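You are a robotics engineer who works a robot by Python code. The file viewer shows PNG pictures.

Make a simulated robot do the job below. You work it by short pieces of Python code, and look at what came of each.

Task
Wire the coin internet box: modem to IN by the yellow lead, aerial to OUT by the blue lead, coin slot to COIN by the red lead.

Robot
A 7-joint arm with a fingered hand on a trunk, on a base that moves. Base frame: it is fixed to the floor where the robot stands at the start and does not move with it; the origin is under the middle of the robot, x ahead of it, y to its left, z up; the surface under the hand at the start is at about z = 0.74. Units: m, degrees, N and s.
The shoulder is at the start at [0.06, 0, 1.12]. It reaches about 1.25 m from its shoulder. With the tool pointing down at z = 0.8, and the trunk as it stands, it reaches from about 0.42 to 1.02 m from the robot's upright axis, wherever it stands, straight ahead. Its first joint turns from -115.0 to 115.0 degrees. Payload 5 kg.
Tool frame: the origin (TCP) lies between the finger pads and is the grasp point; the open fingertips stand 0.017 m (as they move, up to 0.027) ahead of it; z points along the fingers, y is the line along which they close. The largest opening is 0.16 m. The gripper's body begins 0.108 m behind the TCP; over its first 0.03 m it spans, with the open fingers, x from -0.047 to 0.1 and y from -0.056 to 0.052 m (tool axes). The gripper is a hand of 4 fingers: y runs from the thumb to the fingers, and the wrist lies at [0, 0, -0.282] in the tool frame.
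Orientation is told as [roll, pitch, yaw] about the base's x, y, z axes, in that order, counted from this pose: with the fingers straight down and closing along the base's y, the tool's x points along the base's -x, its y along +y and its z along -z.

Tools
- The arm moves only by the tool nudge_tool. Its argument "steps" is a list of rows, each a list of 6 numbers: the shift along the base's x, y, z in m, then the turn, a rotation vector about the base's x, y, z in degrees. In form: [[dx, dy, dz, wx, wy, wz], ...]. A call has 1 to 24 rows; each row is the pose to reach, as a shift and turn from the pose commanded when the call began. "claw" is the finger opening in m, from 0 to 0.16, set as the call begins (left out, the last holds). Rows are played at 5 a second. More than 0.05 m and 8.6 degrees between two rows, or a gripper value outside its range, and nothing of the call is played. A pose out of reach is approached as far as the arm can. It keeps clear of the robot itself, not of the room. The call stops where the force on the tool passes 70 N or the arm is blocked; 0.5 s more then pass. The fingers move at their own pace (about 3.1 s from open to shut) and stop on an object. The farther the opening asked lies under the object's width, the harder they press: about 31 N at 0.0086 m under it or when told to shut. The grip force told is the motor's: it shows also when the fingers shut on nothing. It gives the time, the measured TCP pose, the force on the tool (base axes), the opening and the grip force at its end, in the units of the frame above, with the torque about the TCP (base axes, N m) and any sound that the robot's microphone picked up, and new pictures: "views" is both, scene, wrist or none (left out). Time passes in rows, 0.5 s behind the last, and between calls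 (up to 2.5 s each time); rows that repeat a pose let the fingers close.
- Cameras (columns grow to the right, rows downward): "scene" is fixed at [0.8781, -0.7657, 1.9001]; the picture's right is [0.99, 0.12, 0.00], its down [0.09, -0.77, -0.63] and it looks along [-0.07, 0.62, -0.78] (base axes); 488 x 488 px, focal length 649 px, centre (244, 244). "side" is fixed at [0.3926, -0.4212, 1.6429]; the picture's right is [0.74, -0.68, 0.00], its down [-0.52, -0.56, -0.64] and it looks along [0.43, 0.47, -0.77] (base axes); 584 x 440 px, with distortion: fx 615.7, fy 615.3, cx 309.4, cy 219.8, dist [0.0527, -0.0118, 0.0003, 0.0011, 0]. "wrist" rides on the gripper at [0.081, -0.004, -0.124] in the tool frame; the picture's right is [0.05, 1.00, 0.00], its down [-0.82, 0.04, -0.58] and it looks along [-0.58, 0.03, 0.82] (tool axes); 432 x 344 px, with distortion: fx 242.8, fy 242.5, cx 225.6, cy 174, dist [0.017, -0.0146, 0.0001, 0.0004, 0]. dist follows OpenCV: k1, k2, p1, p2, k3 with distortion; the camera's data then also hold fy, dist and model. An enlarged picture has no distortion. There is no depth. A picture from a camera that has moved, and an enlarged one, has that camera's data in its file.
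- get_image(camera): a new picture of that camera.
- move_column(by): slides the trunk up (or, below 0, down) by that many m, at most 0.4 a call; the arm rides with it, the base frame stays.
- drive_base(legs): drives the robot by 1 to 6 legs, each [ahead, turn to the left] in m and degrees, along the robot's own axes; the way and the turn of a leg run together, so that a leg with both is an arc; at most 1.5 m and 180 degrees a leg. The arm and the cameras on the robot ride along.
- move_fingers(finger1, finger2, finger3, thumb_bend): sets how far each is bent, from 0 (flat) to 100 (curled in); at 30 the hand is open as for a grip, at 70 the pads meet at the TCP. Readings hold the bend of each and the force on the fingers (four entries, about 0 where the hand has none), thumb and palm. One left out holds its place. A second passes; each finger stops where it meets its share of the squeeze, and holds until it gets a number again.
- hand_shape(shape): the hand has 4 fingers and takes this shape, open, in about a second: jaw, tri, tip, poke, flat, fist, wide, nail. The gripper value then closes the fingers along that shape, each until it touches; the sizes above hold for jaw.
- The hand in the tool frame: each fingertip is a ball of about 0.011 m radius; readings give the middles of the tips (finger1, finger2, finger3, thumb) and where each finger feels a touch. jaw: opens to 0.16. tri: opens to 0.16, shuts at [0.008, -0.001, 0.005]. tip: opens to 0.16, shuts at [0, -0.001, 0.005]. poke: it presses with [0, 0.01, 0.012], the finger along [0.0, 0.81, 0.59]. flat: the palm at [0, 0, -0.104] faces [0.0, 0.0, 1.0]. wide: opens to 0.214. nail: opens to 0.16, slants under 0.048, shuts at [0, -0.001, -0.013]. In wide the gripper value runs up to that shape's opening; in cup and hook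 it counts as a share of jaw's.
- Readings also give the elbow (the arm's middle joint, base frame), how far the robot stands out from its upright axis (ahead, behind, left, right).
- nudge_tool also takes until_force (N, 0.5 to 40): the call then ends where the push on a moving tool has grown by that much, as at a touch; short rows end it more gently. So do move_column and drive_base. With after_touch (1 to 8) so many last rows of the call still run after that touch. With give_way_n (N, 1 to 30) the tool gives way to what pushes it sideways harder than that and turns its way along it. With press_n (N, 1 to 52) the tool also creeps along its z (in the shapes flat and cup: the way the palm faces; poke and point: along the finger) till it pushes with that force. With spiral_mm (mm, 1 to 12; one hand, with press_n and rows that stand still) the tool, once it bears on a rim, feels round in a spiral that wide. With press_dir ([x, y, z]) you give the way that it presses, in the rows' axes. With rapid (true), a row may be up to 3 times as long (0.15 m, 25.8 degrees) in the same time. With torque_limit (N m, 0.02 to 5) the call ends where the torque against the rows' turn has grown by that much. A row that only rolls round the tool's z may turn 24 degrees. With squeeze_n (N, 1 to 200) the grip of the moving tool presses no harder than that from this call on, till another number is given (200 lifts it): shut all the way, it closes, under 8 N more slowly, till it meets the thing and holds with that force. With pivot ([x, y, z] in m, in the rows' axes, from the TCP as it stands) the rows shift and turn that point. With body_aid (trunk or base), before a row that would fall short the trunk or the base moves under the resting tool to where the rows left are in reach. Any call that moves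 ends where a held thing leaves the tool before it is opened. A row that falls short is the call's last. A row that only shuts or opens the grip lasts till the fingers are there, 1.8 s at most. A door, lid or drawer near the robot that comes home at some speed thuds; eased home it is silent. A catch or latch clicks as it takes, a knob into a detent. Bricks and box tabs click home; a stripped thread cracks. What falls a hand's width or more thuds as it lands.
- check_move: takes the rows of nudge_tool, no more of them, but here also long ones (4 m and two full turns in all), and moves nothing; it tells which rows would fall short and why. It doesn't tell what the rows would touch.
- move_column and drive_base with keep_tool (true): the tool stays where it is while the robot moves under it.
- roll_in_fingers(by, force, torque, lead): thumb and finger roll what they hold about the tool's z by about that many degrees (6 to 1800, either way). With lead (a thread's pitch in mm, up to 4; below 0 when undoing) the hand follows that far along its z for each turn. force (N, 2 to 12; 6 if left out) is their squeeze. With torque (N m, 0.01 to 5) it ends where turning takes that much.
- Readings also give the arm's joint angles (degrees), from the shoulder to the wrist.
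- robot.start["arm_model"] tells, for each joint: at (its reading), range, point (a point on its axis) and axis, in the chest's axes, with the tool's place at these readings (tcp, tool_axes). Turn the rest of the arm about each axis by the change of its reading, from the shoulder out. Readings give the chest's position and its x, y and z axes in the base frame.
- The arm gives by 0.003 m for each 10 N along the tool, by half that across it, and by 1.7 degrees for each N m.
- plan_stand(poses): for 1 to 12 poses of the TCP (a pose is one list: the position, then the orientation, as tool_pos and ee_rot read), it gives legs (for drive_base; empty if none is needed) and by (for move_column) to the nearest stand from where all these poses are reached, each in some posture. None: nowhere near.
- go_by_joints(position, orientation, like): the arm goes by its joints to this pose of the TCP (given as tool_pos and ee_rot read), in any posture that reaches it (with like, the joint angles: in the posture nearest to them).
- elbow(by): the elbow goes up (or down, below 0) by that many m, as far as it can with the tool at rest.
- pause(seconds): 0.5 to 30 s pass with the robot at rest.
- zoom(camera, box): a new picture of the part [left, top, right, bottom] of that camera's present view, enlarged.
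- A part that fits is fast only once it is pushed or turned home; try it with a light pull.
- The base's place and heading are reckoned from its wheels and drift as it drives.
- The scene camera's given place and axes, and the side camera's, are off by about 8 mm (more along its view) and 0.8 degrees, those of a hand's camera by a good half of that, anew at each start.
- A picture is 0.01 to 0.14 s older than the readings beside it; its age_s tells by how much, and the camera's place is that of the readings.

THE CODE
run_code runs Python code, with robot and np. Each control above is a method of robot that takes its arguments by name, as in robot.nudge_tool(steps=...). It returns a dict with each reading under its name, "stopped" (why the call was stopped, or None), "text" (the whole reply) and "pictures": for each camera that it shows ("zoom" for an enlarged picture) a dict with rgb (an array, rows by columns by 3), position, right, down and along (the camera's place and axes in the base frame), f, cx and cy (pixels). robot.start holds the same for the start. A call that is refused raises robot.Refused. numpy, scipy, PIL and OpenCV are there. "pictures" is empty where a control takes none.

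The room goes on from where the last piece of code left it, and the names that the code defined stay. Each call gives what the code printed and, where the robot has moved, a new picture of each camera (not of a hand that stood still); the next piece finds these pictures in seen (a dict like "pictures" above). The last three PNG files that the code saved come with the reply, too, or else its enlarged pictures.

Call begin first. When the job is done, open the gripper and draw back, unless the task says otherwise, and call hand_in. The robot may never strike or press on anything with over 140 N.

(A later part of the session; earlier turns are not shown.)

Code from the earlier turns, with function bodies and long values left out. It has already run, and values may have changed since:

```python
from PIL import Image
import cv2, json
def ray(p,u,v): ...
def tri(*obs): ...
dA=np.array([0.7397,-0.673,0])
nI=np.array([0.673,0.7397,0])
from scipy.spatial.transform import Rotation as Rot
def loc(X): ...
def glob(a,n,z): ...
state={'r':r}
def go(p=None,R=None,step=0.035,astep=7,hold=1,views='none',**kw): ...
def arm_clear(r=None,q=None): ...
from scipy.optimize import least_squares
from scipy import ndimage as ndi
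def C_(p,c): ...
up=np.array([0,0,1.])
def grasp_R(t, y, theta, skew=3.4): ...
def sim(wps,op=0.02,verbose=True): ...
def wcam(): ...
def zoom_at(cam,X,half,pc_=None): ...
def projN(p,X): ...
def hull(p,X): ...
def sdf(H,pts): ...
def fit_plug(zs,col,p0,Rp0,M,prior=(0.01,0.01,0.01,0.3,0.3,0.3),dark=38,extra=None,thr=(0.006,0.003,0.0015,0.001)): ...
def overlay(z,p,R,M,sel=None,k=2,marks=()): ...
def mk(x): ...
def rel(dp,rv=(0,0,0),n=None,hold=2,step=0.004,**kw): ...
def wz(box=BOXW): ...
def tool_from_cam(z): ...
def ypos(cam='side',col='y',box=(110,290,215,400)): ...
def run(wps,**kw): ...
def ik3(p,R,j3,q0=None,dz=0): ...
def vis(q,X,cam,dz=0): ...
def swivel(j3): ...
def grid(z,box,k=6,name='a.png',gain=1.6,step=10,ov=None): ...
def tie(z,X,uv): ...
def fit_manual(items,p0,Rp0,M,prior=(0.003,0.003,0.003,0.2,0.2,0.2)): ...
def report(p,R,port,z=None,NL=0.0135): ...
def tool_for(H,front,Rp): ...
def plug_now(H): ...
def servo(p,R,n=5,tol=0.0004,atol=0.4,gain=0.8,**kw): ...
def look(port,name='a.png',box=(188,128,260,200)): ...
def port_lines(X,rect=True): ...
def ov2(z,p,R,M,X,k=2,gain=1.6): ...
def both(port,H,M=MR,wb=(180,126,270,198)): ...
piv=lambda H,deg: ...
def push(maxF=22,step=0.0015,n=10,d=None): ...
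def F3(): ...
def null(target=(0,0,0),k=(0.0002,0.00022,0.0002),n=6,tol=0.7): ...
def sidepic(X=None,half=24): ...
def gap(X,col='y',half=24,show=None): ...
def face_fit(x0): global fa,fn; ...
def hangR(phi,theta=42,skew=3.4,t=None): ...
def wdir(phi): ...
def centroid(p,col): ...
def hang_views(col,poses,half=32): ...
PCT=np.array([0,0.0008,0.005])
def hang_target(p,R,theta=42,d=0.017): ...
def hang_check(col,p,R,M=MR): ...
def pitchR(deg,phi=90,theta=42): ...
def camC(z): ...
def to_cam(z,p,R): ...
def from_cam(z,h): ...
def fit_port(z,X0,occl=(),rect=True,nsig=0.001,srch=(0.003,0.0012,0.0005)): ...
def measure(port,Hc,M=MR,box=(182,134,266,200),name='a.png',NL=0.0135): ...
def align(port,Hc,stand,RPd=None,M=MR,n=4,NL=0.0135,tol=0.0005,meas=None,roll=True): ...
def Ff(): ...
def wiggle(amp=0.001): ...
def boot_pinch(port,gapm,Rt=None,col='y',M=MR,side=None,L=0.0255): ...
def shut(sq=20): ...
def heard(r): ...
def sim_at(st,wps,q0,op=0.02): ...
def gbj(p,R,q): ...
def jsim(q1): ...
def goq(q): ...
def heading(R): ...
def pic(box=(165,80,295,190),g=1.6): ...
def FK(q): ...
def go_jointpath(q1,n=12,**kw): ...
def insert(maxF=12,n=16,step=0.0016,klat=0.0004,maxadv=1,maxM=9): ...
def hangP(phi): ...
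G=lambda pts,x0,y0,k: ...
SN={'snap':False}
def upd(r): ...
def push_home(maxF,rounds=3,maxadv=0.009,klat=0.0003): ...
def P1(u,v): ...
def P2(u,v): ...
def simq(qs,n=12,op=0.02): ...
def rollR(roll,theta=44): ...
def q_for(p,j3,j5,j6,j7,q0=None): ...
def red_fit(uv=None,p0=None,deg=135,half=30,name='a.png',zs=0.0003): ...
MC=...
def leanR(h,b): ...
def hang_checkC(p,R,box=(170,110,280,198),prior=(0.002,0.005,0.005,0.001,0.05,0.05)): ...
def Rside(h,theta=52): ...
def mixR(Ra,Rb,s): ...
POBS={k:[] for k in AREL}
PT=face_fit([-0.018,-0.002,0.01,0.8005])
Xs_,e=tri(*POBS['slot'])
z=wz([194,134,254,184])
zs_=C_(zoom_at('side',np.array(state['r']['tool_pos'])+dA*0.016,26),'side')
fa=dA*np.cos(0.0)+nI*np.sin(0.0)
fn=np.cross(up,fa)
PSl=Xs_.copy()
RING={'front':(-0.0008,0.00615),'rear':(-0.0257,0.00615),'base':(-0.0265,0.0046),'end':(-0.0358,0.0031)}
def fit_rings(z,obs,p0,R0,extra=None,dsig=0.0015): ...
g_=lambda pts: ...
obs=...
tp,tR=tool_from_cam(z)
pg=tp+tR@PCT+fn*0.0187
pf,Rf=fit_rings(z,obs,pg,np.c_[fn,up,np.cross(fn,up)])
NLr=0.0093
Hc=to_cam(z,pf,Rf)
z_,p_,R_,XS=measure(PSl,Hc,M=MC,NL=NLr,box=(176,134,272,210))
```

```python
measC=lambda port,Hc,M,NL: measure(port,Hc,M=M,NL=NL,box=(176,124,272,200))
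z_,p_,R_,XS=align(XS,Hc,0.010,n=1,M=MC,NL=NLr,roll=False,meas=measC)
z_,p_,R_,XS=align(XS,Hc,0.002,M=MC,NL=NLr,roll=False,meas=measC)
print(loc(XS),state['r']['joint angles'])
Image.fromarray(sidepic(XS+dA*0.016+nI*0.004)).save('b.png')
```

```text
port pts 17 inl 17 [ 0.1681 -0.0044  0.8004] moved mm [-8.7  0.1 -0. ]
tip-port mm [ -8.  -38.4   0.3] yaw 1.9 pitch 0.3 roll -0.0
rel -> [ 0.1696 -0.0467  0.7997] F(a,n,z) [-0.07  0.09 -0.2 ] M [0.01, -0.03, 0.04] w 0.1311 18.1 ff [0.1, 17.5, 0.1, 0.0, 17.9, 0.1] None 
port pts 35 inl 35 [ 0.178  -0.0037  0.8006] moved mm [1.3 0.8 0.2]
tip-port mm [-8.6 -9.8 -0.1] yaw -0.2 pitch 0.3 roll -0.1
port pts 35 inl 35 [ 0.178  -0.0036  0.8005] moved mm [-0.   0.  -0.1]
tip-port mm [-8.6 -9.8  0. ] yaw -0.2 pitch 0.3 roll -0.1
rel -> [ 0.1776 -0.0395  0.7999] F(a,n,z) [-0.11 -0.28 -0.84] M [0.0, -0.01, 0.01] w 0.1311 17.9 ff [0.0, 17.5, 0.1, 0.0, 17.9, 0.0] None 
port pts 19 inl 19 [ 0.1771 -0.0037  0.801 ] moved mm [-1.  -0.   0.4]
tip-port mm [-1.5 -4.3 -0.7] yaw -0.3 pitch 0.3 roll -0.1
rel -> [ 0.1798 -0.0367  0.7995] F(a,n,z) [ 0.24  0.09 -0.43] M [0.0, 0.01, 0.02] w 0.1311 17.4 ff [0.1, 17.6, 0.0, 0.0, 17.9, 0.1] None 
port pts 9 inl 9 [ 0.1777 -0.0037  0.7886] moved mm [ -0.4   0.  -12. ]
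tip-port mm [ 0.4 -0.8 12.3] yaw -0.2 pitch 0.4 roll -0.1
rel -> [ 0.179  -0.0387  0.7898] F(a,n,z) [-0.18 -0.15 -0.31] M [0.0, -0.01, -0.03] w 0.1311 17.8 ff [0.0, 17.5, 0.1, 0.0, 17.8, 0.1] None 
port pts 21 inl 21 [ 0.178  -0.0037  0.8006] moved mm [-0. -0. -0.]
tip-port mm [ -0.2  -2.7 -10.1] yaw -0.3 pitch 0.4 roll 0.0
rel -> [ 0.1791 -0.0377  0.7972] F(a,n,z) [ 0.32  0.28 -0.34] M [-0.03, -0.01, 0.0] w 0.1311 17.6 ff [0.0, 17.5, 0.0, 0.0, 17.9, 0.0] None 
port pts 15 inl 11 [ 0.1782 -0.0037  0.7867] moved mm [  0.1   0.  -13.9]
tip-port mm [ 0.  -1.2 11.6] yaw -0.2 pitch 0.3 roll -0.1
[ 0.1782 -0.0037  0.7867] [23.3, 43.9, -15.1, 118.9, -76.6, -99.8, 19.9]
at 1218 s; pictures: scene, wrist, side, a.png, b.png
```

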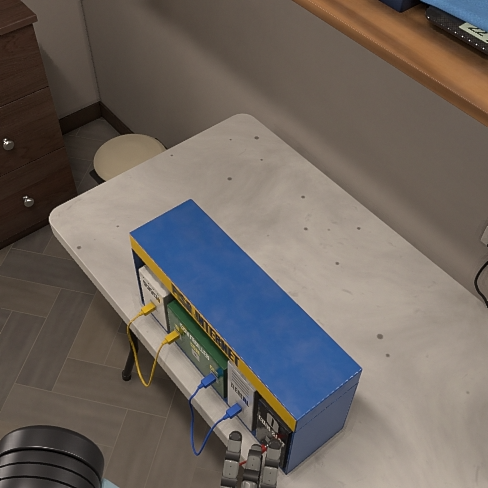

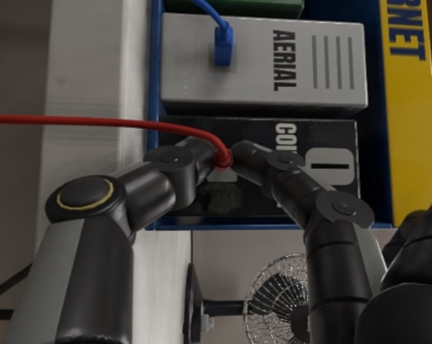

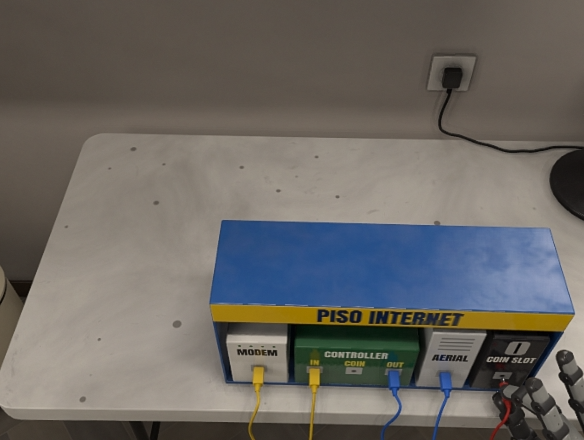

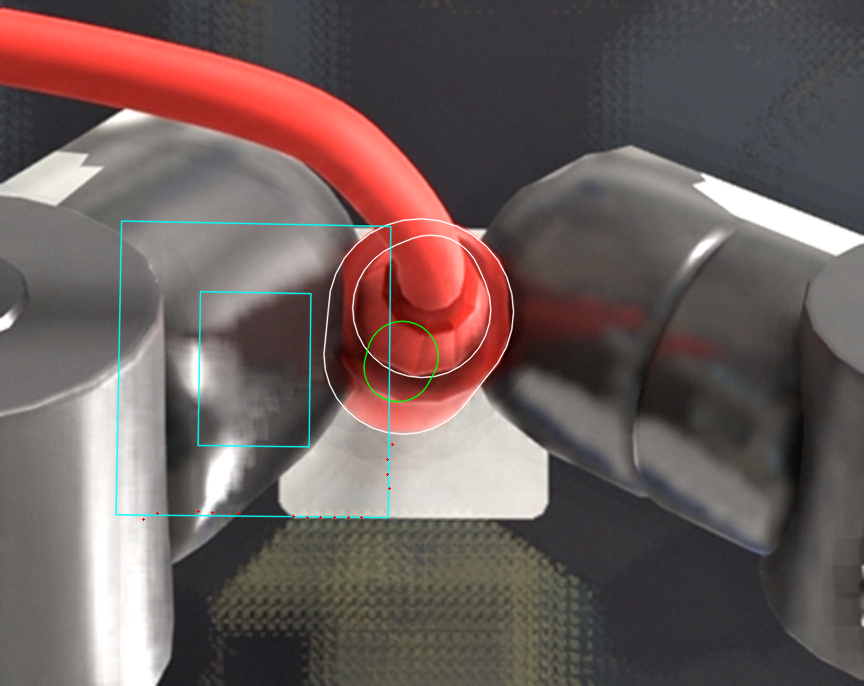

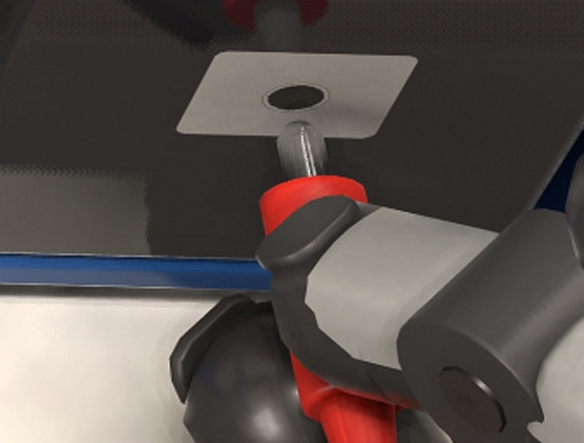

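```python
def fit_port2(z,X0,occl,edges=None,nsig=0.0007):
    g=ndi.gaussian_filter(np.asarray(z['rgb']).astype(float),(1,1,0)); Hh,Ww=g.shape[:2]; S=[]; B=np.c_[fa,up]
    for s in np.linspace(-0.8,0.8,25):
        for sg in(-1,1):
            S.append((np.array([0.012*s,0.011*sg]),np.array([0,sg]))); S.append((np.array([0.012*sg,0.011*s]),np.array([sg,0])))
    X=X0.copy()
    for w in (0.003,0.001):
        pm=z['f']/((X-z['position'])@z['along']); obs=[]
        for q,nr in S:
            a,b=projN(z,np.array([X+B@q,X+B@(q+nr*0.001)])); d=(b-a)/np.linalg.norm(b-a); ts=np.arange(-w*pm,w*pm+0.1,0.5); pts=a+ts[:,None]*d
            if pts.min()<2 or pts[:,0].max()>Ww-3 or pts[:,1].max()>Hh-3: continue
            pr=np.stack([ndi.map_coordinates(g[...,c],[pts[:,1],pts[:,0]],order=1) for c in range(3)],1)
            gr=-np.gradient(pr[:,0]*0.5+pr[:,2]*0.5); j=gr.argmax()
            if not(gr[j]>1.5 and 2<j<len(ts)-3): continue
            if any(sdf(H_,pts[j][None]).min()<4 for H_ in occl): continue
            if any(np.linalg.norm(pts[j]-projN(z,c[None])[0])<(rad+0.001)*z['f']/((c-z['position'])@z['along']) for c,rad in z.get('balls',[])): continue
            obs.append((q,pts[j],d,nr))
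        def res(x):
            uv=projN(z,np.array([X0+x+B@o[0] for o in obs]))
            return np.r_[[(u-o[1])@o[2]/0.7 for u,o in zip(uv,obs)],x@fn/nsig*3,x/0.002]
        s=least_squares(res,X-X0,loss='cauchy',x_scale=1e-3); X=X0+s.x
    ok=np.abs(s.fun[:len(obs)])<2
    print('port inl a',sum(k and o[3][0]!=0 for k,o in zip(ok,obs)),'z',sum(k and o[3][1]!=0 for k,o in zip(ok,obs)),'of',len(obs),loc(X),'moved mm',np.round((loc(X)-loc(X0))*1000,1))
    if np.linalg.norm(X-X0)>0.004: print('REJECT'); X=X0.copy()
    return X,[o[1] for o in obs]
def measC(port,Hc,M=MC,NL=NLr,box=(176,124,272,200),name='a.png'):
    z=wz(list(box)); p,R=from_cam(z,Hc)
    X,pts=fit_port2(z,port,[hull(z,M[k]@R.T+p) for k in('body','nose','boot')])
    e=p+R[:,0]*NL-X; t=R[:,0]
    print('tip-port mm',np.round(np.array([e@fa,e@fn,e[2]])*1000,1),'yaw',round(np.degrees(np.arctan2(t@fa,t@fn)),1),'pitch',round(np.degrees(np.arcsin(t[2])),1))
    im=ov2(z,p,R,M,X,k=2)
    for u,v in pts: cv2.circle(im,(int(u*2+1),int(v*2+1)),1,(255,0,0),-1)
    Image.fromarray(im).save(name); return z,p,R,X
XS=glob(0.178,-0.0037,0.8006)
z_,p_,R_,XS=measC(XS,Hc)
```

```text
port inl a 25 z 2 of 27 [ 0.1782 -0.0037  0.7998] moved mm [ 0.2  0.  -0.8]
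tip-port mm [ 0.  -1.2 -1.5] yaw -0.2 pitch 0.3
at 1218 s; pictures: a.png
```

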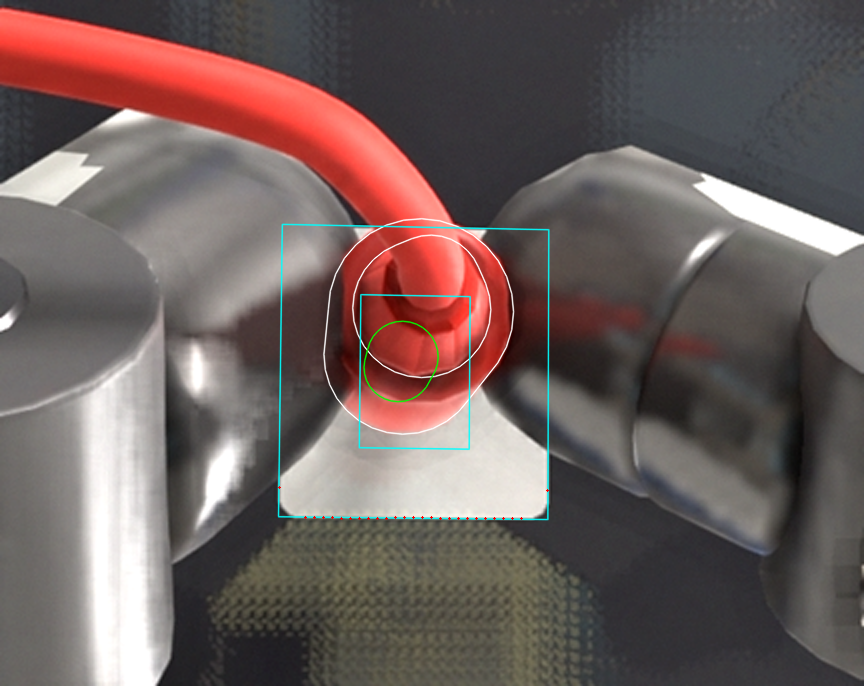

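```python
rel(up*0.0015,n=2,hold=3)
z_,p_,R_,XS=measC(XS,Hc)
e=p_+R_[:,0]*NLr-XS
if abs(e[2])>0.0007 or abs(e@fa)>0.0007:
    rel(-(e-fn*(e@fn))*0.9,n=2,hold=3); z_,p_,R_,XS=measC(XS,Hc)
Image.fromarray(sidepic(XS+dA*0.016+nI*0.004)).save('c.png')
SN['snap']=False
insert(7,n=9,maxadv=0.011,maxM=0.14,step=0.0014)
Image.fromarray(sidepic(XS+dA*0.016+nI*0.004)).save('b.png')
```

```text
rel -> [ 0.1787 -0.0381  0.8007] F(a,n,z) [ 0.05  0.22 -0.26] M [-0.02, -0.01, 0.0] w 0.1311 18.2 ff [0.1, 17.5, 0.1, 0.0, 17.9, 0.1] None 
port inl a 25 z 3 of 28 [ 0.178  -0.0037  0.8015] moved mm [-0.2 -0.   1.7]
tip-port mm [ 0.2 -2.2  0. ] yaw -0.3 pitch 0.3
0 adv 2.8 [ 0.1795 -0.0353  0.8   ] [ 0.3 -0.2 -0.6] [0.01, 0.01, 0.0] [0.1, 17.4, 0.0, 0.0, 17.8, 0.0] 
1 adv 3.2 [ 0.1786 -0.0349  0.7987] [ 0.1 -0.4  0.3] [0.03, -0.02, -0.01] [0.0, 18.0, 0.0, 0.0, 17.4, 0.0] 
2 adv 5.1 [ 0.178  -0.033   0.7996] [ 0.2 -2.   0.8] [0.02, -0.02, 0.01] [0.0, 18.0, 0.0, 0.0, 17.7, 0.1] 
3 adv 4.4 [ 0.1789 -0.0337  0.7996] [-0.2 -3.2 -0.6] [-0.01, -0.02, -0.01] [0.0, 17.6, 0.0, 0.1, 18.4, 0.0] 
4 adv 4.7 [ 0.179  -0.0334  0.7994] [ 0.2 -3.4  0.1] [0.03, -0.02, 0.05] [0.1, 18.0, 0.0, 0.1, 18.1, 0.0] 
5 adv 6.3 [ 0.1794 -0.0318  0.7992] [ 0.5 -5.5  0.1] [0.03, -0.04, 0.01] [0.0, 18.5, 0.0, 0.0, 18.3, 0.1] 
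6 adv 7.7 [ 0.1797 -0.0304  0.8   ] [-0.  -4.8 -0.5] [-0.02, -0.03, 0.04] [0.0, 18.2, 0.0, 0.0, 18.6, 0.0] 
7 adv 7.8 [ 0.1798 -0.0303  0.8   ] [-0.3 -4.5 -0.2] [0.01, 0.0, 0.04] [0.0, 18.2, 0.0, 0.0, 18.5, 0.0] 
8 adv 7.8 [ 0.1777 -0.0303  0.8005] [ 0.2 -6.  -0.8] [0.01, -0.02, 0.01] [0.1, 18.5, 0.1, 0.0, 18.9, 0.1]
at 1232 s; pictures: scene, wrist, side, a.png, c.png, b.png
```

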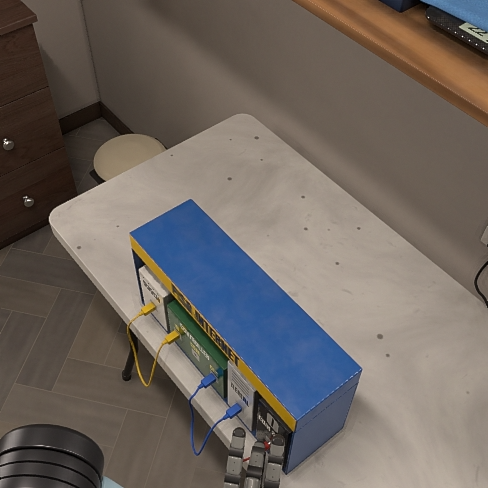

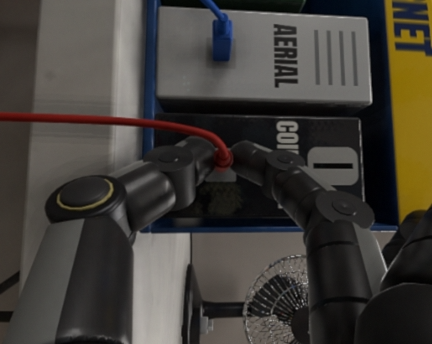

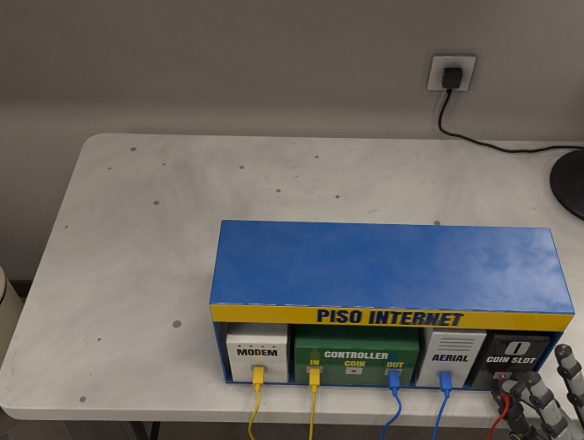

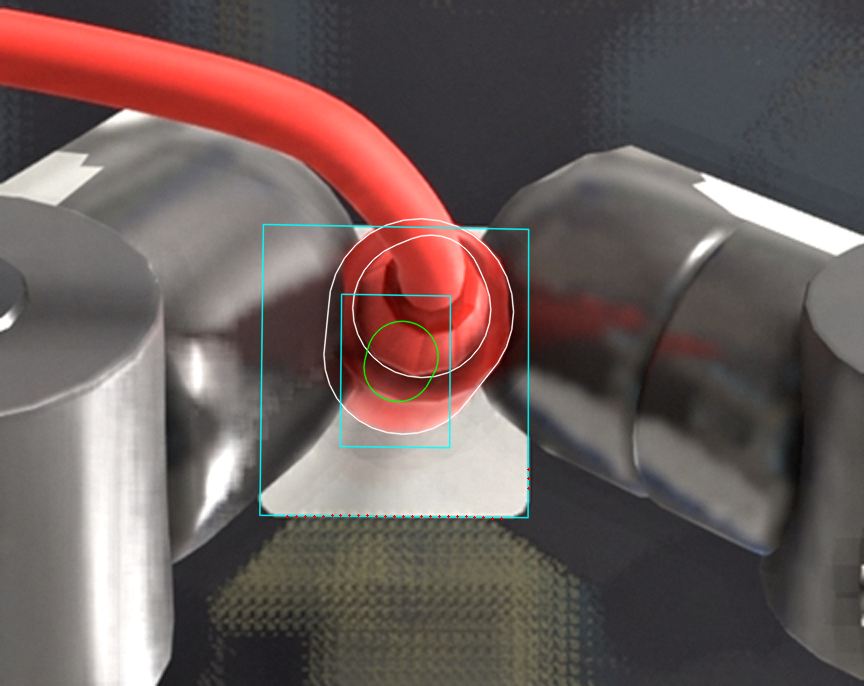

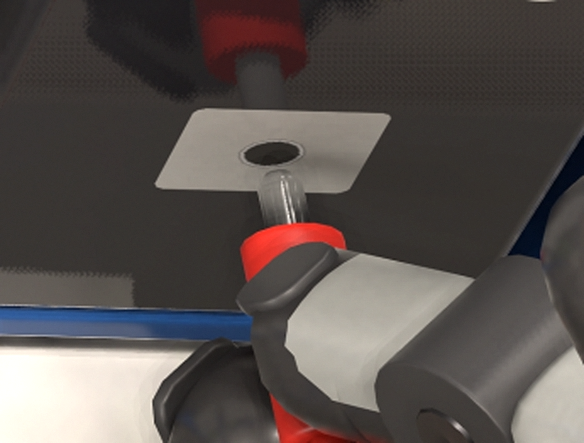

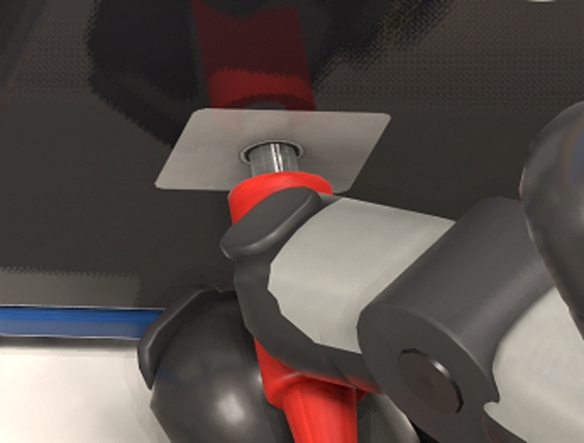

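```python
SN['snap']=False
for i in range(10):
    insert(12,n=1,klat=0.0003,step=0.0012)
    F=Ff()
    if SN['snap'] or (-F[1]>11.3 and abs(F[0])<1.2 and abs(F[2])<1.2) or np.linalg.norm(state['r']['moment'])>0.16: break
Image.fromarray(sidepic(XS+dA*0.016+nI*0.004)).save('b.png')
z=wz([176,124,272,200]); Image.fromarray(z['rgb']).save('a.png')
```

```text
0 adv 0.2 [ 0.1799 -0.0301  0.7982] [-0.5 -7.7  0.2] [0.02, 0.0, 0.04] [0.0, 19.2, 0.0, 0.0, 18.9, 0.0] 
0 adv 1.9 [ 0.1776 -0.0282  0.799 ] [ -0.5 -11.4   0.2] [-0.03, -0.02, 0.0] [0.0, 20.3, 0.0, 0.1, 19.8, 0.0]
at 1234 s; pictures: scene, wrist, side, b.png, a.png
```

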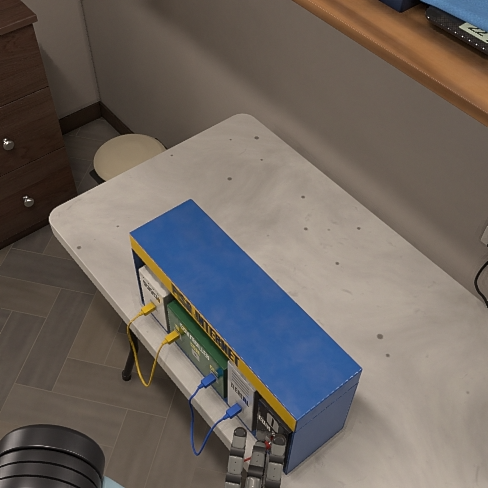

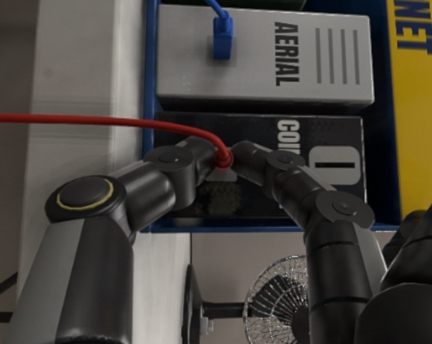

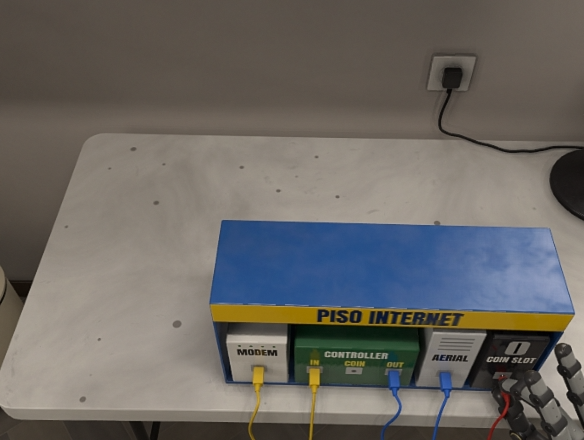

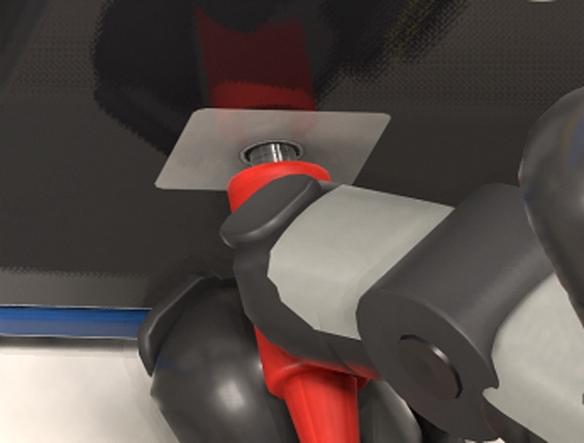

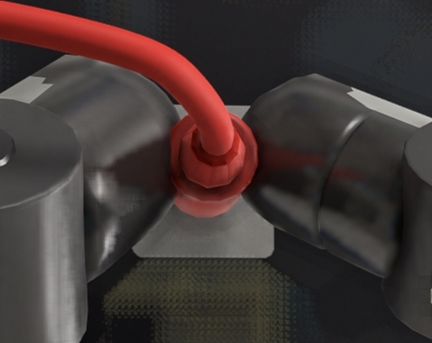

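```python
wiggle(0.0008)
push_home(13,rounds=2,maxadv=0.005)
Image.fromarray(sidepic(XS+dA*0.016+nI*0.004)).save('b.png')
z=wz([176,124,272,200]); Image.fromarray(z['rgb']).save('a.png')
```

```text
wiggle [ 0.1809 -0.0282  0.7984] [-0.5 -9.  -0.3]
0 adv 1.1 [ 0.1788 -0.0271  0.8006] [-0.7 -7.6  0.1] [0.04, -0.04, 0.0] [0.1, 19.8, 0.0, 0.1, 19.6, 0.0] 
0 adv 0.3 [ 0.1775 -0.0269  0.7998] [ 0.5 -8.8 -0.2] [0.08, 0.0, 0.01] [0.0, 20.2, 0.1, 0.1, 19.4, 0.0] 
   *** ['heard: snap']
0 adv 1.9 [ 0.1797 -0.025   0.7991] [-0.5 -8.5  0.6] [0.01, -0.05, -0.01] [0.0, 20.2, 0.0, 0.1, 19.5, 0.0]
at 1242 s; pictures: scene, wrist, side, b.png, a.png
```

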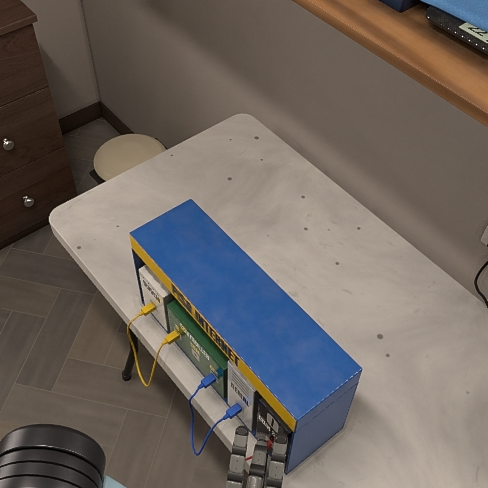

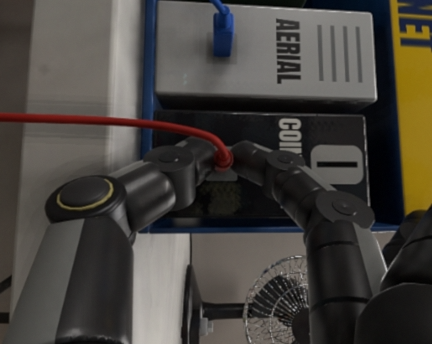

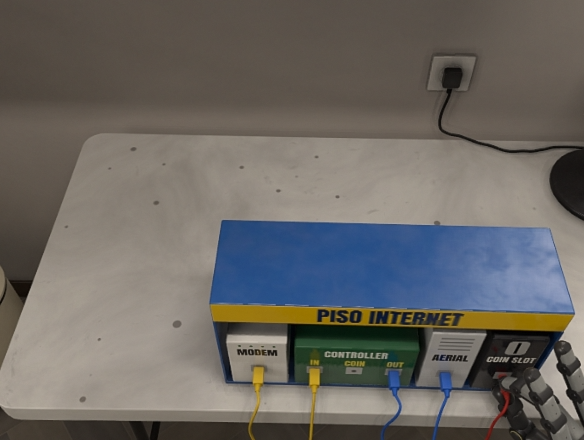

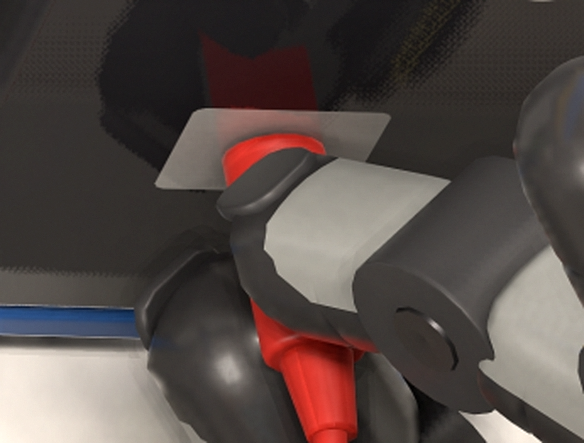

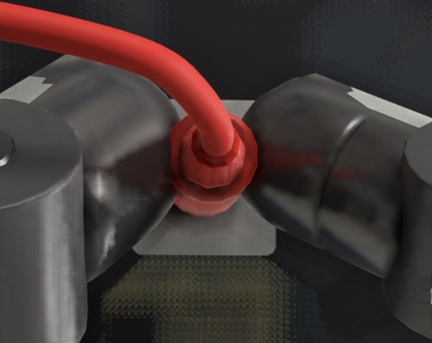

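```python
insert(12.5,n=4,maxadv=0.0025,step=0.0009,klat=0.0002,maxM=0.16)
Image.fromarray(sidepic(XS+dA*0.016+nI*0.004)).save('a.png')
rel(-fn*0.002,n=2,hold=3)
null(target=(0,-1.8,0),n=4,tol=1.0)
rel([0,0,0],n=1,hold=6,claw=0.017)
rel(dA*0.035-nI*0.03,step=0.004,hold=1)
rel(dA*0.03-nI*0.025,step=0.005,hold=3,claw=0.034)
Image.fromarray(sidepic(XS+dA*0.016+nI*0.004)).save('b.png')
```

```text
0 adv 1.4 [ 0.1781 -0.0236  0.7998] [  0.1 -10.2  -1.2] [-0.03, 0.01, 0.01] [0.1, 19.6, 0.1, 0.0, 20.6, 0.1] 
1 adv 1.6 [ 0.1781 -0.0233  0.7996] [ -1.  -12.8   0.6] [0.01, 0.0, 0.03] [0.1, 20.5, 0.1, 0.0, 20.3, 0.1] 
rel -> [ 0.1779 -0.0238  0.7996] F(a,n,z) [-0.47 -5.93  0.11] M [-0.02, -0.03, -0.01] w 0.1311 19.8 ff [0.0, 20.1, 0.0, 0.1, 19.7, 0.0] None 
rel -> [ 0.178  -0.0239  0.7996] F(a,n,z) [-1.16 -3.8   0.51] M [-0.01, 0.0, 0.01] w 0.1311 19.6 ff [0.0, 19.8, 0.0, 0.1, 19.3, 0.0] None 
rel -> [ 0.1778 -0.024   0.7993] F(a,n,z) [ 0.11 -1.9   1.89] M [0.01, -0.03, 0.01] w 0.1311 19.6 ff [0.0, 20.0, 0.0, 0.0, 18.8, 0.0] None 
rel -> [ 0.1778 -0.0241  0.7994] F(a,n,z) [ 1.26 -1.68  0.77] M [-0.02, 0.0, -0.03] w 0.1311 19.6 ff [0.0, 19.6, 0.0, 0.1, 18.8, 0.0] None 
rel -> [ 0.178  -0.0241  0.7997] F(a,n,z) [-0.64 -3.96 -1.18] M [0.0, -0.01, 0.01] w 0.1311 19.5 ff [0.1, 19.6, 0.0, 0.1, 19.4, 0.0] None 
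rel -> [ 0.1779 -0.0239  0.7999] F(a,n,z) [ 0.33 -0.82 -0.03] M [-0.03, 0.01, -0.01] w 0.0149 0.2 ff [0.1, 0.0, 0.1, 0.0, 0.0, 0.0] None 
rel -> [ 0.2133 -0.0548  0.8003] F(a,n,z) [ 0.28 -0.01 -1.  ] M [0.04, -0.02, 0.0] w 0.0149 0.1 ff [0.0, 0.0, 0.0, 0.1, 0.0, 0.0] None 
rel -> [ 0.2433 -0.0807  0.7991] F(a,n,z) [-0.15 -0.06 -0.01] M [-0.02, 0.03, -0.01] w 0.0311 0.0 ff [0.0, 0.0, 0.1, 0.0, 0.0, 0.0] None
at 1258 s; pictures: scene, wrist, side, a.png, b.png
```

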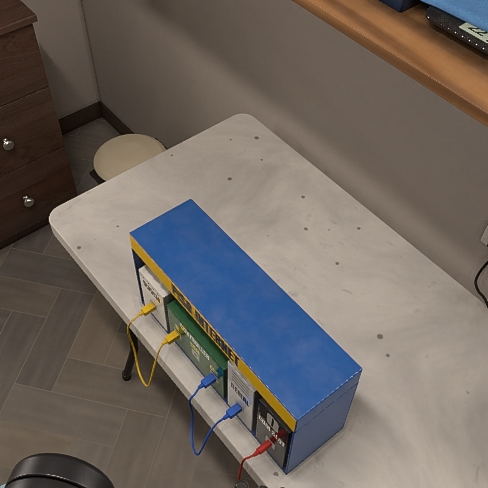

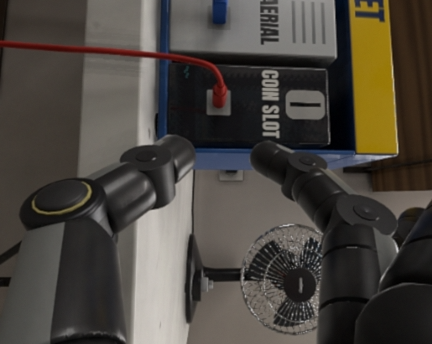

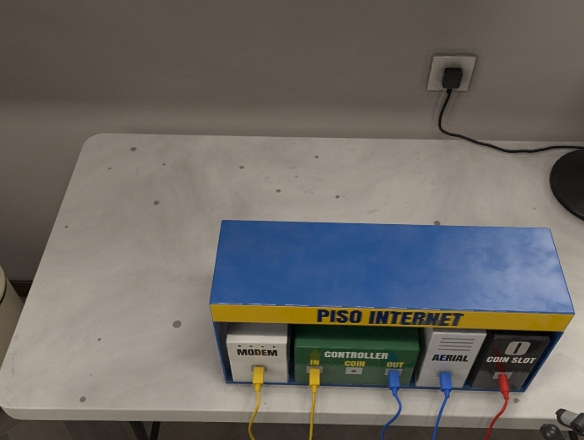

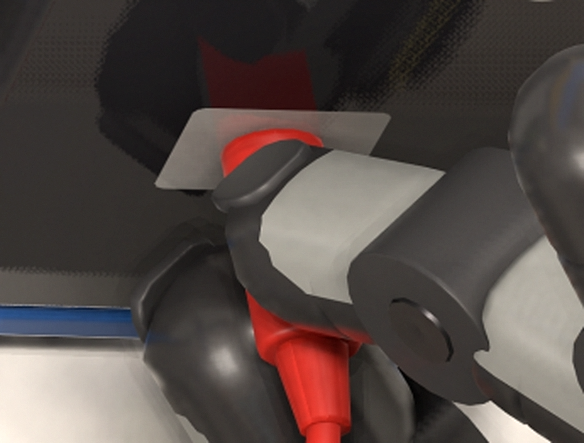

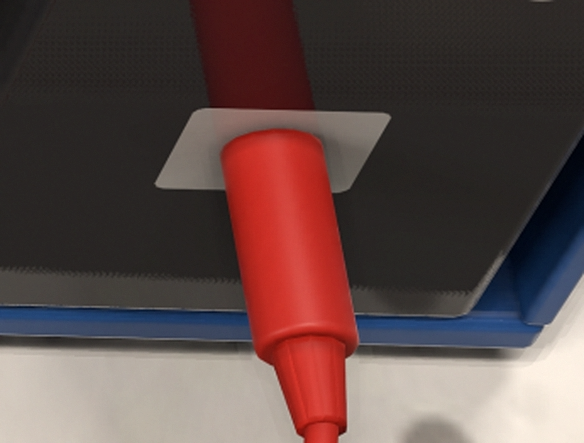

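```python
HP=glob(0.17,-0.058,0.29)
W=[(glob(0.27,-0.16,0.73),pitchR(62,80,48)),(glob(0.26,-0.21,0.56),pitchR(25,68,45)),(glob(0.23,-0.16,0.42),hangR(45,40)),(HP-wdir(35)*0.07,hangR(35,25)),(HP-wdir(0)*0.06,hangR(0,25)),(HP-wdir(15)*0.03,hangR(15,50)),(HP,hangR(15,50))]
sim(W,op=0.034)
```

```text
to [ 0.27 -0.16  0.73] err 0.0 hand table 0.052 arm table 0.217 qmin [  30.   44.  -20.  118.  -95. -102.   28.] qmax [ 34.  45. -20. 119. -86. -94.  42.]
to [ 0.26 -0.21  0.56] err 0.0 hand table 0.047 arm table 0.263 qmin [  34.   46.  -20.  119. -101.  -91.   47.] qmax [ 35.  53. -20. 120. -96. -77.  67.]
to [ 0.23 -0.16  0.42] err 0.0 hand table 0.097 arm table 0.194 qmin [ 24.  56. -20. 117. -96. -75.  72.] qmax [ 31.  65. -20. 119. -81. -68.  90.]
to [ 0.21  -0.115  0.29 ] err 0.0 hand table 0.188 arm table 0.133 qmin [ 20.  71. -20. 102. -76. -88.  88.] qmax [ 23.  88. -20. 114. -60. -73.  90.]
to [ 0.17  -0.118  0.29 ] err 0.0 hand table 0.274 arm table 0.073 qmin [ -5.  89. -20. 108. -48. -97.  90.] qmax [ 16.  93. -20. 118.  -5. -91. 107.]
to [ 0.178 -0.087  0.29 ] err 0.0 hand table 0.212 arm table 0.092 qmin [ -1.  77. -20. 116. -34. -86.  99.] qmax [  2.  87. -20. 119. -16. -60. 102.]
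to [ 0.17  -0.058  0.29 ] err 0.0 hand table 0.206 arm table 0.092 qmin [  0.  77. -20. 113. -34. -58. 103.] qmax [  0.  77. -20. 113. -34. -58. 103.]
at 1258 s; pictures: none, as the robot has not moved
```

```python
r=run(W[:3]+[(HP-wdir(45)*0.08+up*0.01,hangR(45,25))],step=0.02,astep=4)
w=wcam(); Image.fromarray(np.asarray(w['rgb'])).resize((864,688)).save('a.png')
```

```text
at [ 0.27  -0.159  0.731] err 0.0014 0.4 [26.9, 46.7, -29.2, 119.3, -92.0, -100.5, 42.0] table 0.261 [0.4, -0.1, 0.6] 0.0
at [ 0.258 -0.211  0.561] err 0.0022 0.5 [22.1, 58.4, -33.7, 119.0, -94.7, -88.4, 65.9] box 0.24 [1.1, -0.5, -0.5] 0.0
at [ 0.231 -0.157  0.419] err 0.003 0.4 [17.3, 68.2, -27.0, 116.1, -77.3, -74.6, 91.9] box 0.172 [0.2, -0.8, -0.6] 0.0
at [ 0.227 -0.117  0.3  ] err 0.0023 0.2 [25.8, 86.8, -18.1, 96.0, -75.3, -83.1, 90.6] table 0.152 [0.5, -0.3, 0.8] 0.1
at 1267 s; pictures: scene, wrist, side, a.png
```

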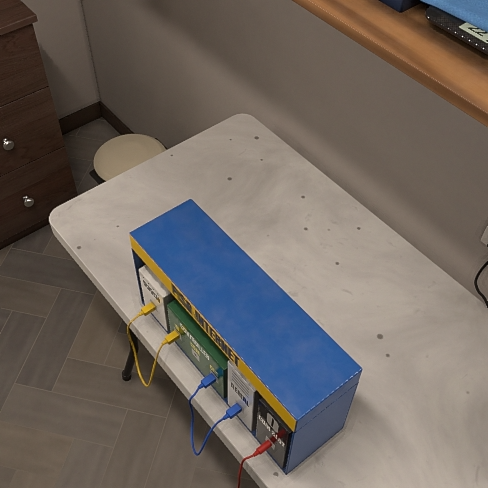

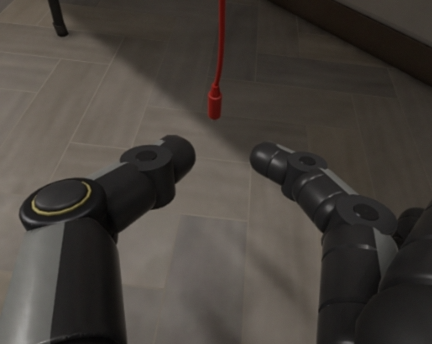

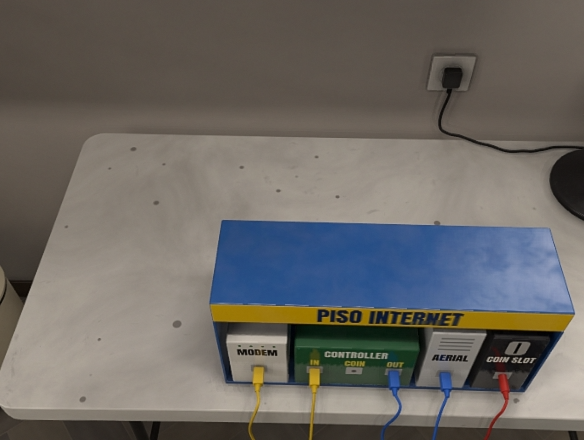

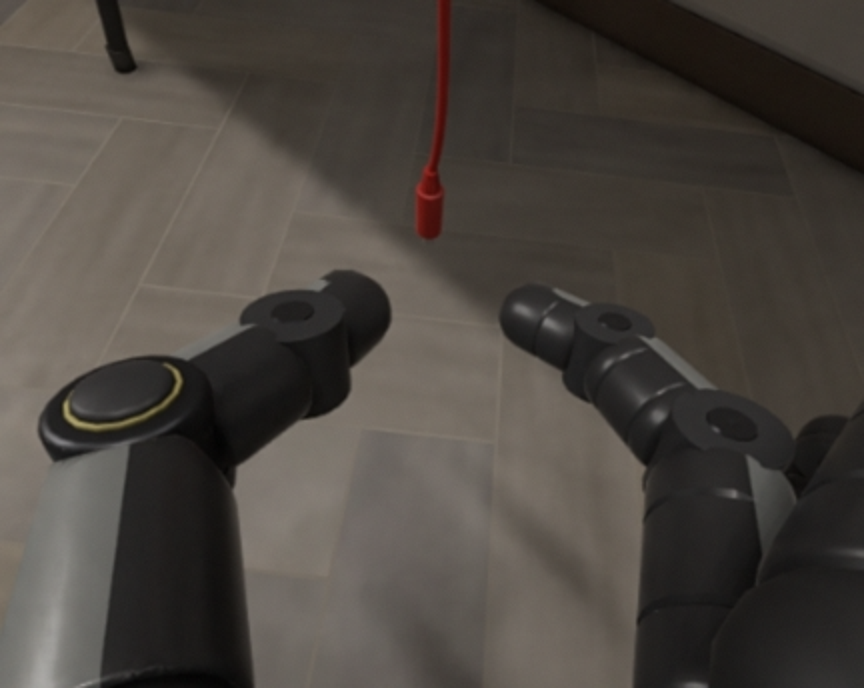

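```python
for i in range(4):
    r=upd(robot.pause(seconds=1.3)); w=wcam(); print(np.round(centroid(w,'r'),1))
HP=glob(0.168,-0.062,0.285)
poses=[(HP-wdir(48)*0.055,hangR(48,22)),(HP-wdir(15)*0.055,hangR(15,22))]
sim(poses,op=0.034)
zs,Xh=hang_views('r',poses)
print(arm_clear(),state['r']['joint angles'])
p,R,sel=fit_plug(zs,'r',Xh-up*0.014,hangP(30),MC,prior=(0.01,0.01,0.01,0.001,0.3,0.3))
print(loc(p),np.round(R[:,0]@np.c_[dA,nI,up],3))
Image.fromarray(np.hstack([overlay(z,p,R,MC,s,k=1) for z,s in zip(zs,sel)])).save('a.png')
```

```text
[214.  102.9]
[214.  102.9]
[213.9 102.9]
[214.  102.9]
to [ 0.209 -0.099  0.285] err 0.0 hand table 0.268 arm table 0.141 qmin [ 24.  90. -18.  91. -76. -86.  92.] qmax [ 24.  90. -18.  91. -76. -86.  92.]
to [ 0.182 -0.115  0.285] err 0.0 hand table 0.274 arm table 0.098 qmin [ 11.  90. -18.  97. -66. -97.  89.] qmax [ 22.  93. -18. 111. -32. -87.  92.]
[ 0.1633 -0.055   0.2649] [0.0011, 0.0011]
{'box': 0.179, 'table': 0.155, 'wall': 0.801, 'shelf': 0.664, 'fan': 0.486, 'sidecam': 0.705} [26.0, 89.7, -6.2, 110.4, -42.5, -86.8, 79.2]
pts [229, 290] rms mm [0.32, 0.12]
[ 0.1641 -0.055   0.246 ] [ 0.011 -0.013 -1.   ]
at 1277 s; pictures: scene, wrist, side, a.png
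```

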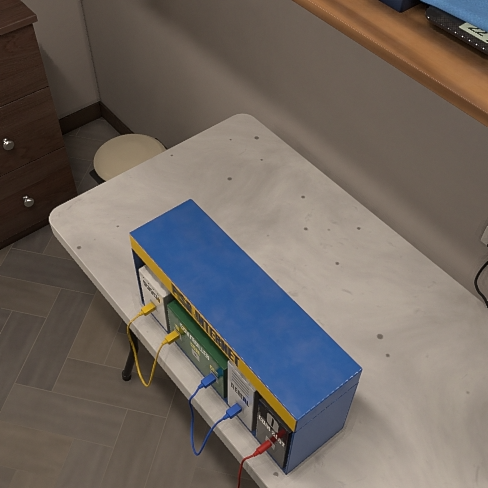

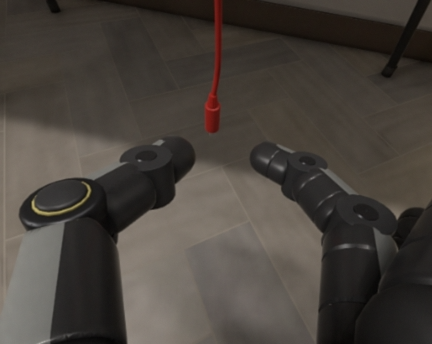

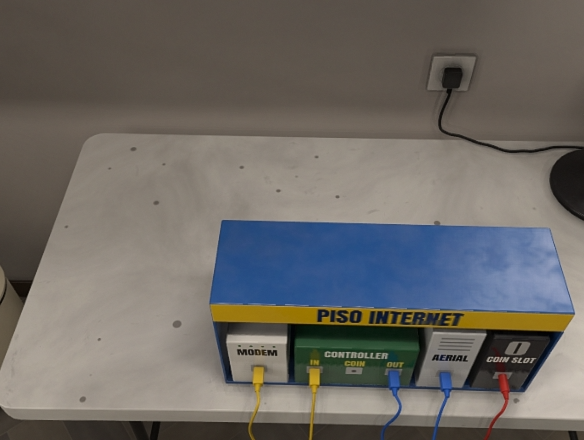

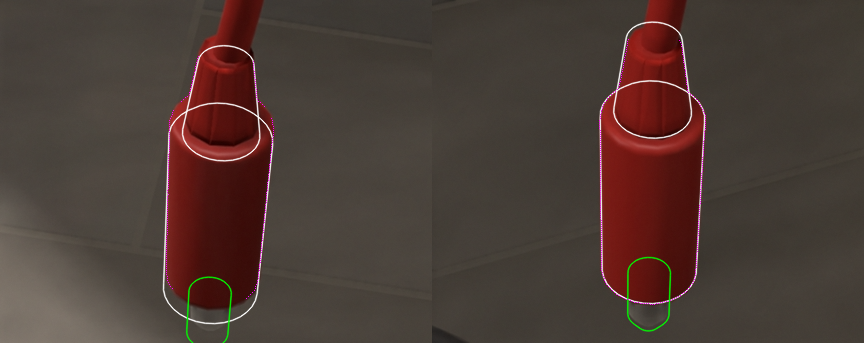

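```python
w=C_(wcam(),'wrist'); tp,tR=tool_from_cam(w)
def intool(u,v,x):
    o,d=ray(w,u,v); o=tR.T@(o-tp); d=tR.T@d; return np.round(o+d*(x-o[0])/d[0],4)
JT=[np.array([0,-0.0175,0.004]),intool(170,157,0.013),intool(84,192,0.017)]; JF=[np.array([0,0.0155,0.0055]),intool(286,159,0.011),intool(343,207,0.014)]
print(JT,JF)
PC=glob(-0.040,-0.002,0.8005)
def gap_top(roll,theta=48,d=0.0195,op=0.0):
    Rt=Rot.from_rotvec(fn*np.radians(roll)).as_matrix()@grasp_R(fn,up,theta,3.4); pt=PC-fn*d-Rt@PCT; out=[]
    for J,rs,sg in((JT,(0.013,0.0145,0.019),-1),(JF,(0.011,0.012,0.015),1)):
        J=[np.array([0,j[1]+sg*op*k,j[2]]) for j,k in zip(J,(1,0.8,0.4))]; best=9
        for i in range(2):
            for s in np.linspace(0,1,8):
                c=loc(pt+Rt@(J[i]*(1-s)+J[i+1]*s)); rad=rs[i]*(1-s)+rs[i+1]*s
                for a_ in(-0.0574,0.0574):
                    cc=loc(PC)+[a_,0,0]
                    for lo,hi in(([-0.0076,-0.026,-0.0064],[0.0076,0,0.0064]),([-0.004,-0.05,-0.004],[0.004,0,0.004])):
                        dd=np.maximum(np.maximum(cc+lo-c,c-cc-hi),0); best=min(best,np.linalg.norm(dd)-rad)
        out.append(round(best*1000,1))
    sp=max(loc(pt+Rt@np.array([x,0.124,-0.014]))[1] for x in(0.03,-0.03))+0.011
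    return out,round((sp-loc(PC)[1])*1000,1)
for roll in(-80,-90,-100,-110): print(roll,gap_top(roll),gap_top(roll,op=0.004))
Rtop=Rot.from_rotvec(fn*np.radians(-93)).as_matrix()@grasp_R(fn,up,48,3.4)
for dz in(0,0.1,0.2):
    for j3 in(0,-25,-50):
        q,e=ik3(PC-fn*0.03,Rtop,j3,[-10,10,j3,125,-40,-25,-50],dz=dz); print(dz,j3,np.round(q),round(e,3))
```

```text
[array([ 0.    , -0.0175,  0.004 ]), array([ 0.013 , -0.0258, -0.0181]), array([ 0.017 , -0.0512, -0.0522])] [array([0.    , 0.0155, 0.0055]), array([ 0.011 ,  0.0349, -0.0117]), array([ 0.014 ,  0.049 , -0.0515])]
-80 ([np.float64(-1.1), np.float64(11.8)], np.float64(-8.0)) ([np.float64(-2.3), np.float64(9.8)], np.float64(-8.0))
-90 ([np.float64(7.6), np.float64(7.3)], np.float64(-8.0)) ([np.float64(6.2), np.float64(4.7)], np.float64(-8.0))
-100 ([np.float64(14.3), np.float64(4.2)], np.float64(-8.0)) ([np.float64(11.3), np.float64(1.8)], np.float64(-8.0))
-110 ([np.float64(17.9), np.float64(-2.8)], np.float64(-8.0)) ([np.float64(14.9), np.float64(-4.8)], np.float64(-8.0))
0 0 [ -9.  12.  -0. 136.   2. -16. -92.] 0.0
0 -25 [-32.  13. -25. 136. -15. -16. -73.] 0.0
0 -50 [-54.  17. -50. 136. -34. -20. -51.] 0.0
0.1 0 [ -9.  24.  -0. 138.   1. -30. -91.] 0.0
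0.1 -25 [-31.  26. -25. 138. -14. -31. -71.] 0.0
0.1 -50 [-52.  34. -50. 138. -29. -37. -47.] 0.0
0.2 0 [ -9.  38.  -0. 137.   1. -43. -91.] 0.0
0.2 -25 [-32.  41. -25. 137. -11. -44. -68.] 0.0
0.2 -50 [-53.  53. -50. 137. -24. -51. -40.] 0.0
at 1277 s; pictures: none, as the robot has not moved
```

```python
t=R[:,0]; y=np.cross(t,wdir(25)); y/=np.linalg.norm(y); R=np.c_[t,y,np.cross(t,y)]
pt,Rt=hang_target(p,R,theta=48,d=0.0195)
w=wdir(25)
W=[(pt-w*0.05,Rt),(pt-w*0.02,Rt),(pt,Rt)]
sim(W,op=0.034)
r=go(W[0][0],Rt,step=0.012,astep=4,claw=0.034); r=go(W[1][0],Rt,step=0.005,hold=3)
p2,R2,pc_=hang_checkC(p,R)
print(loc(p2),state['r']['joint angles'],arm_clear())
```

```text
to [ 0.185 -0.104  0.269] err 0.0 hand table 0.239 arm table 0.14 qmin [ 21.  78.  -6. 112. -46. -75.  79.] qmax [ 25.  85.  -6. 112. -43. -52.  82.]
to [ 0.173 -0.076  0.269] err 0.0 hand table 0.231 arm table 0.122 qmin [ 18.  78.  -6. 110. -45. -51.  84.] qmax [ 18.  78.  -6. 110. -45. -51.  84.]
to [ 0.164 -0.058  0.269] err 0.0 hand table 0.227 arm table 0.11 qmin [ 17.  78.  -6. 108. -44. -50.  86.] qmax [ 17.  78.  -6. 108. -44. -50.  86.]
pts [121] rms mm [0.13]
pinch in plug [-22.2   1.   20.6] tool y in plug [-0.049  0.998  0.033] theta 48.8
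[ 0.1639 -0.0536  0.2449] [13.7, 78.9, -11.1, 109.0, -45.1, -54.3, 89.2] {'box': 0.133, 'table': 0.113, 'wall': 0.756, 'shelf': 0.562, 'fan': 0.462, 'sidecam': 0.655}
at 1281 s; pictures: scene, wrist, side, a.png
```

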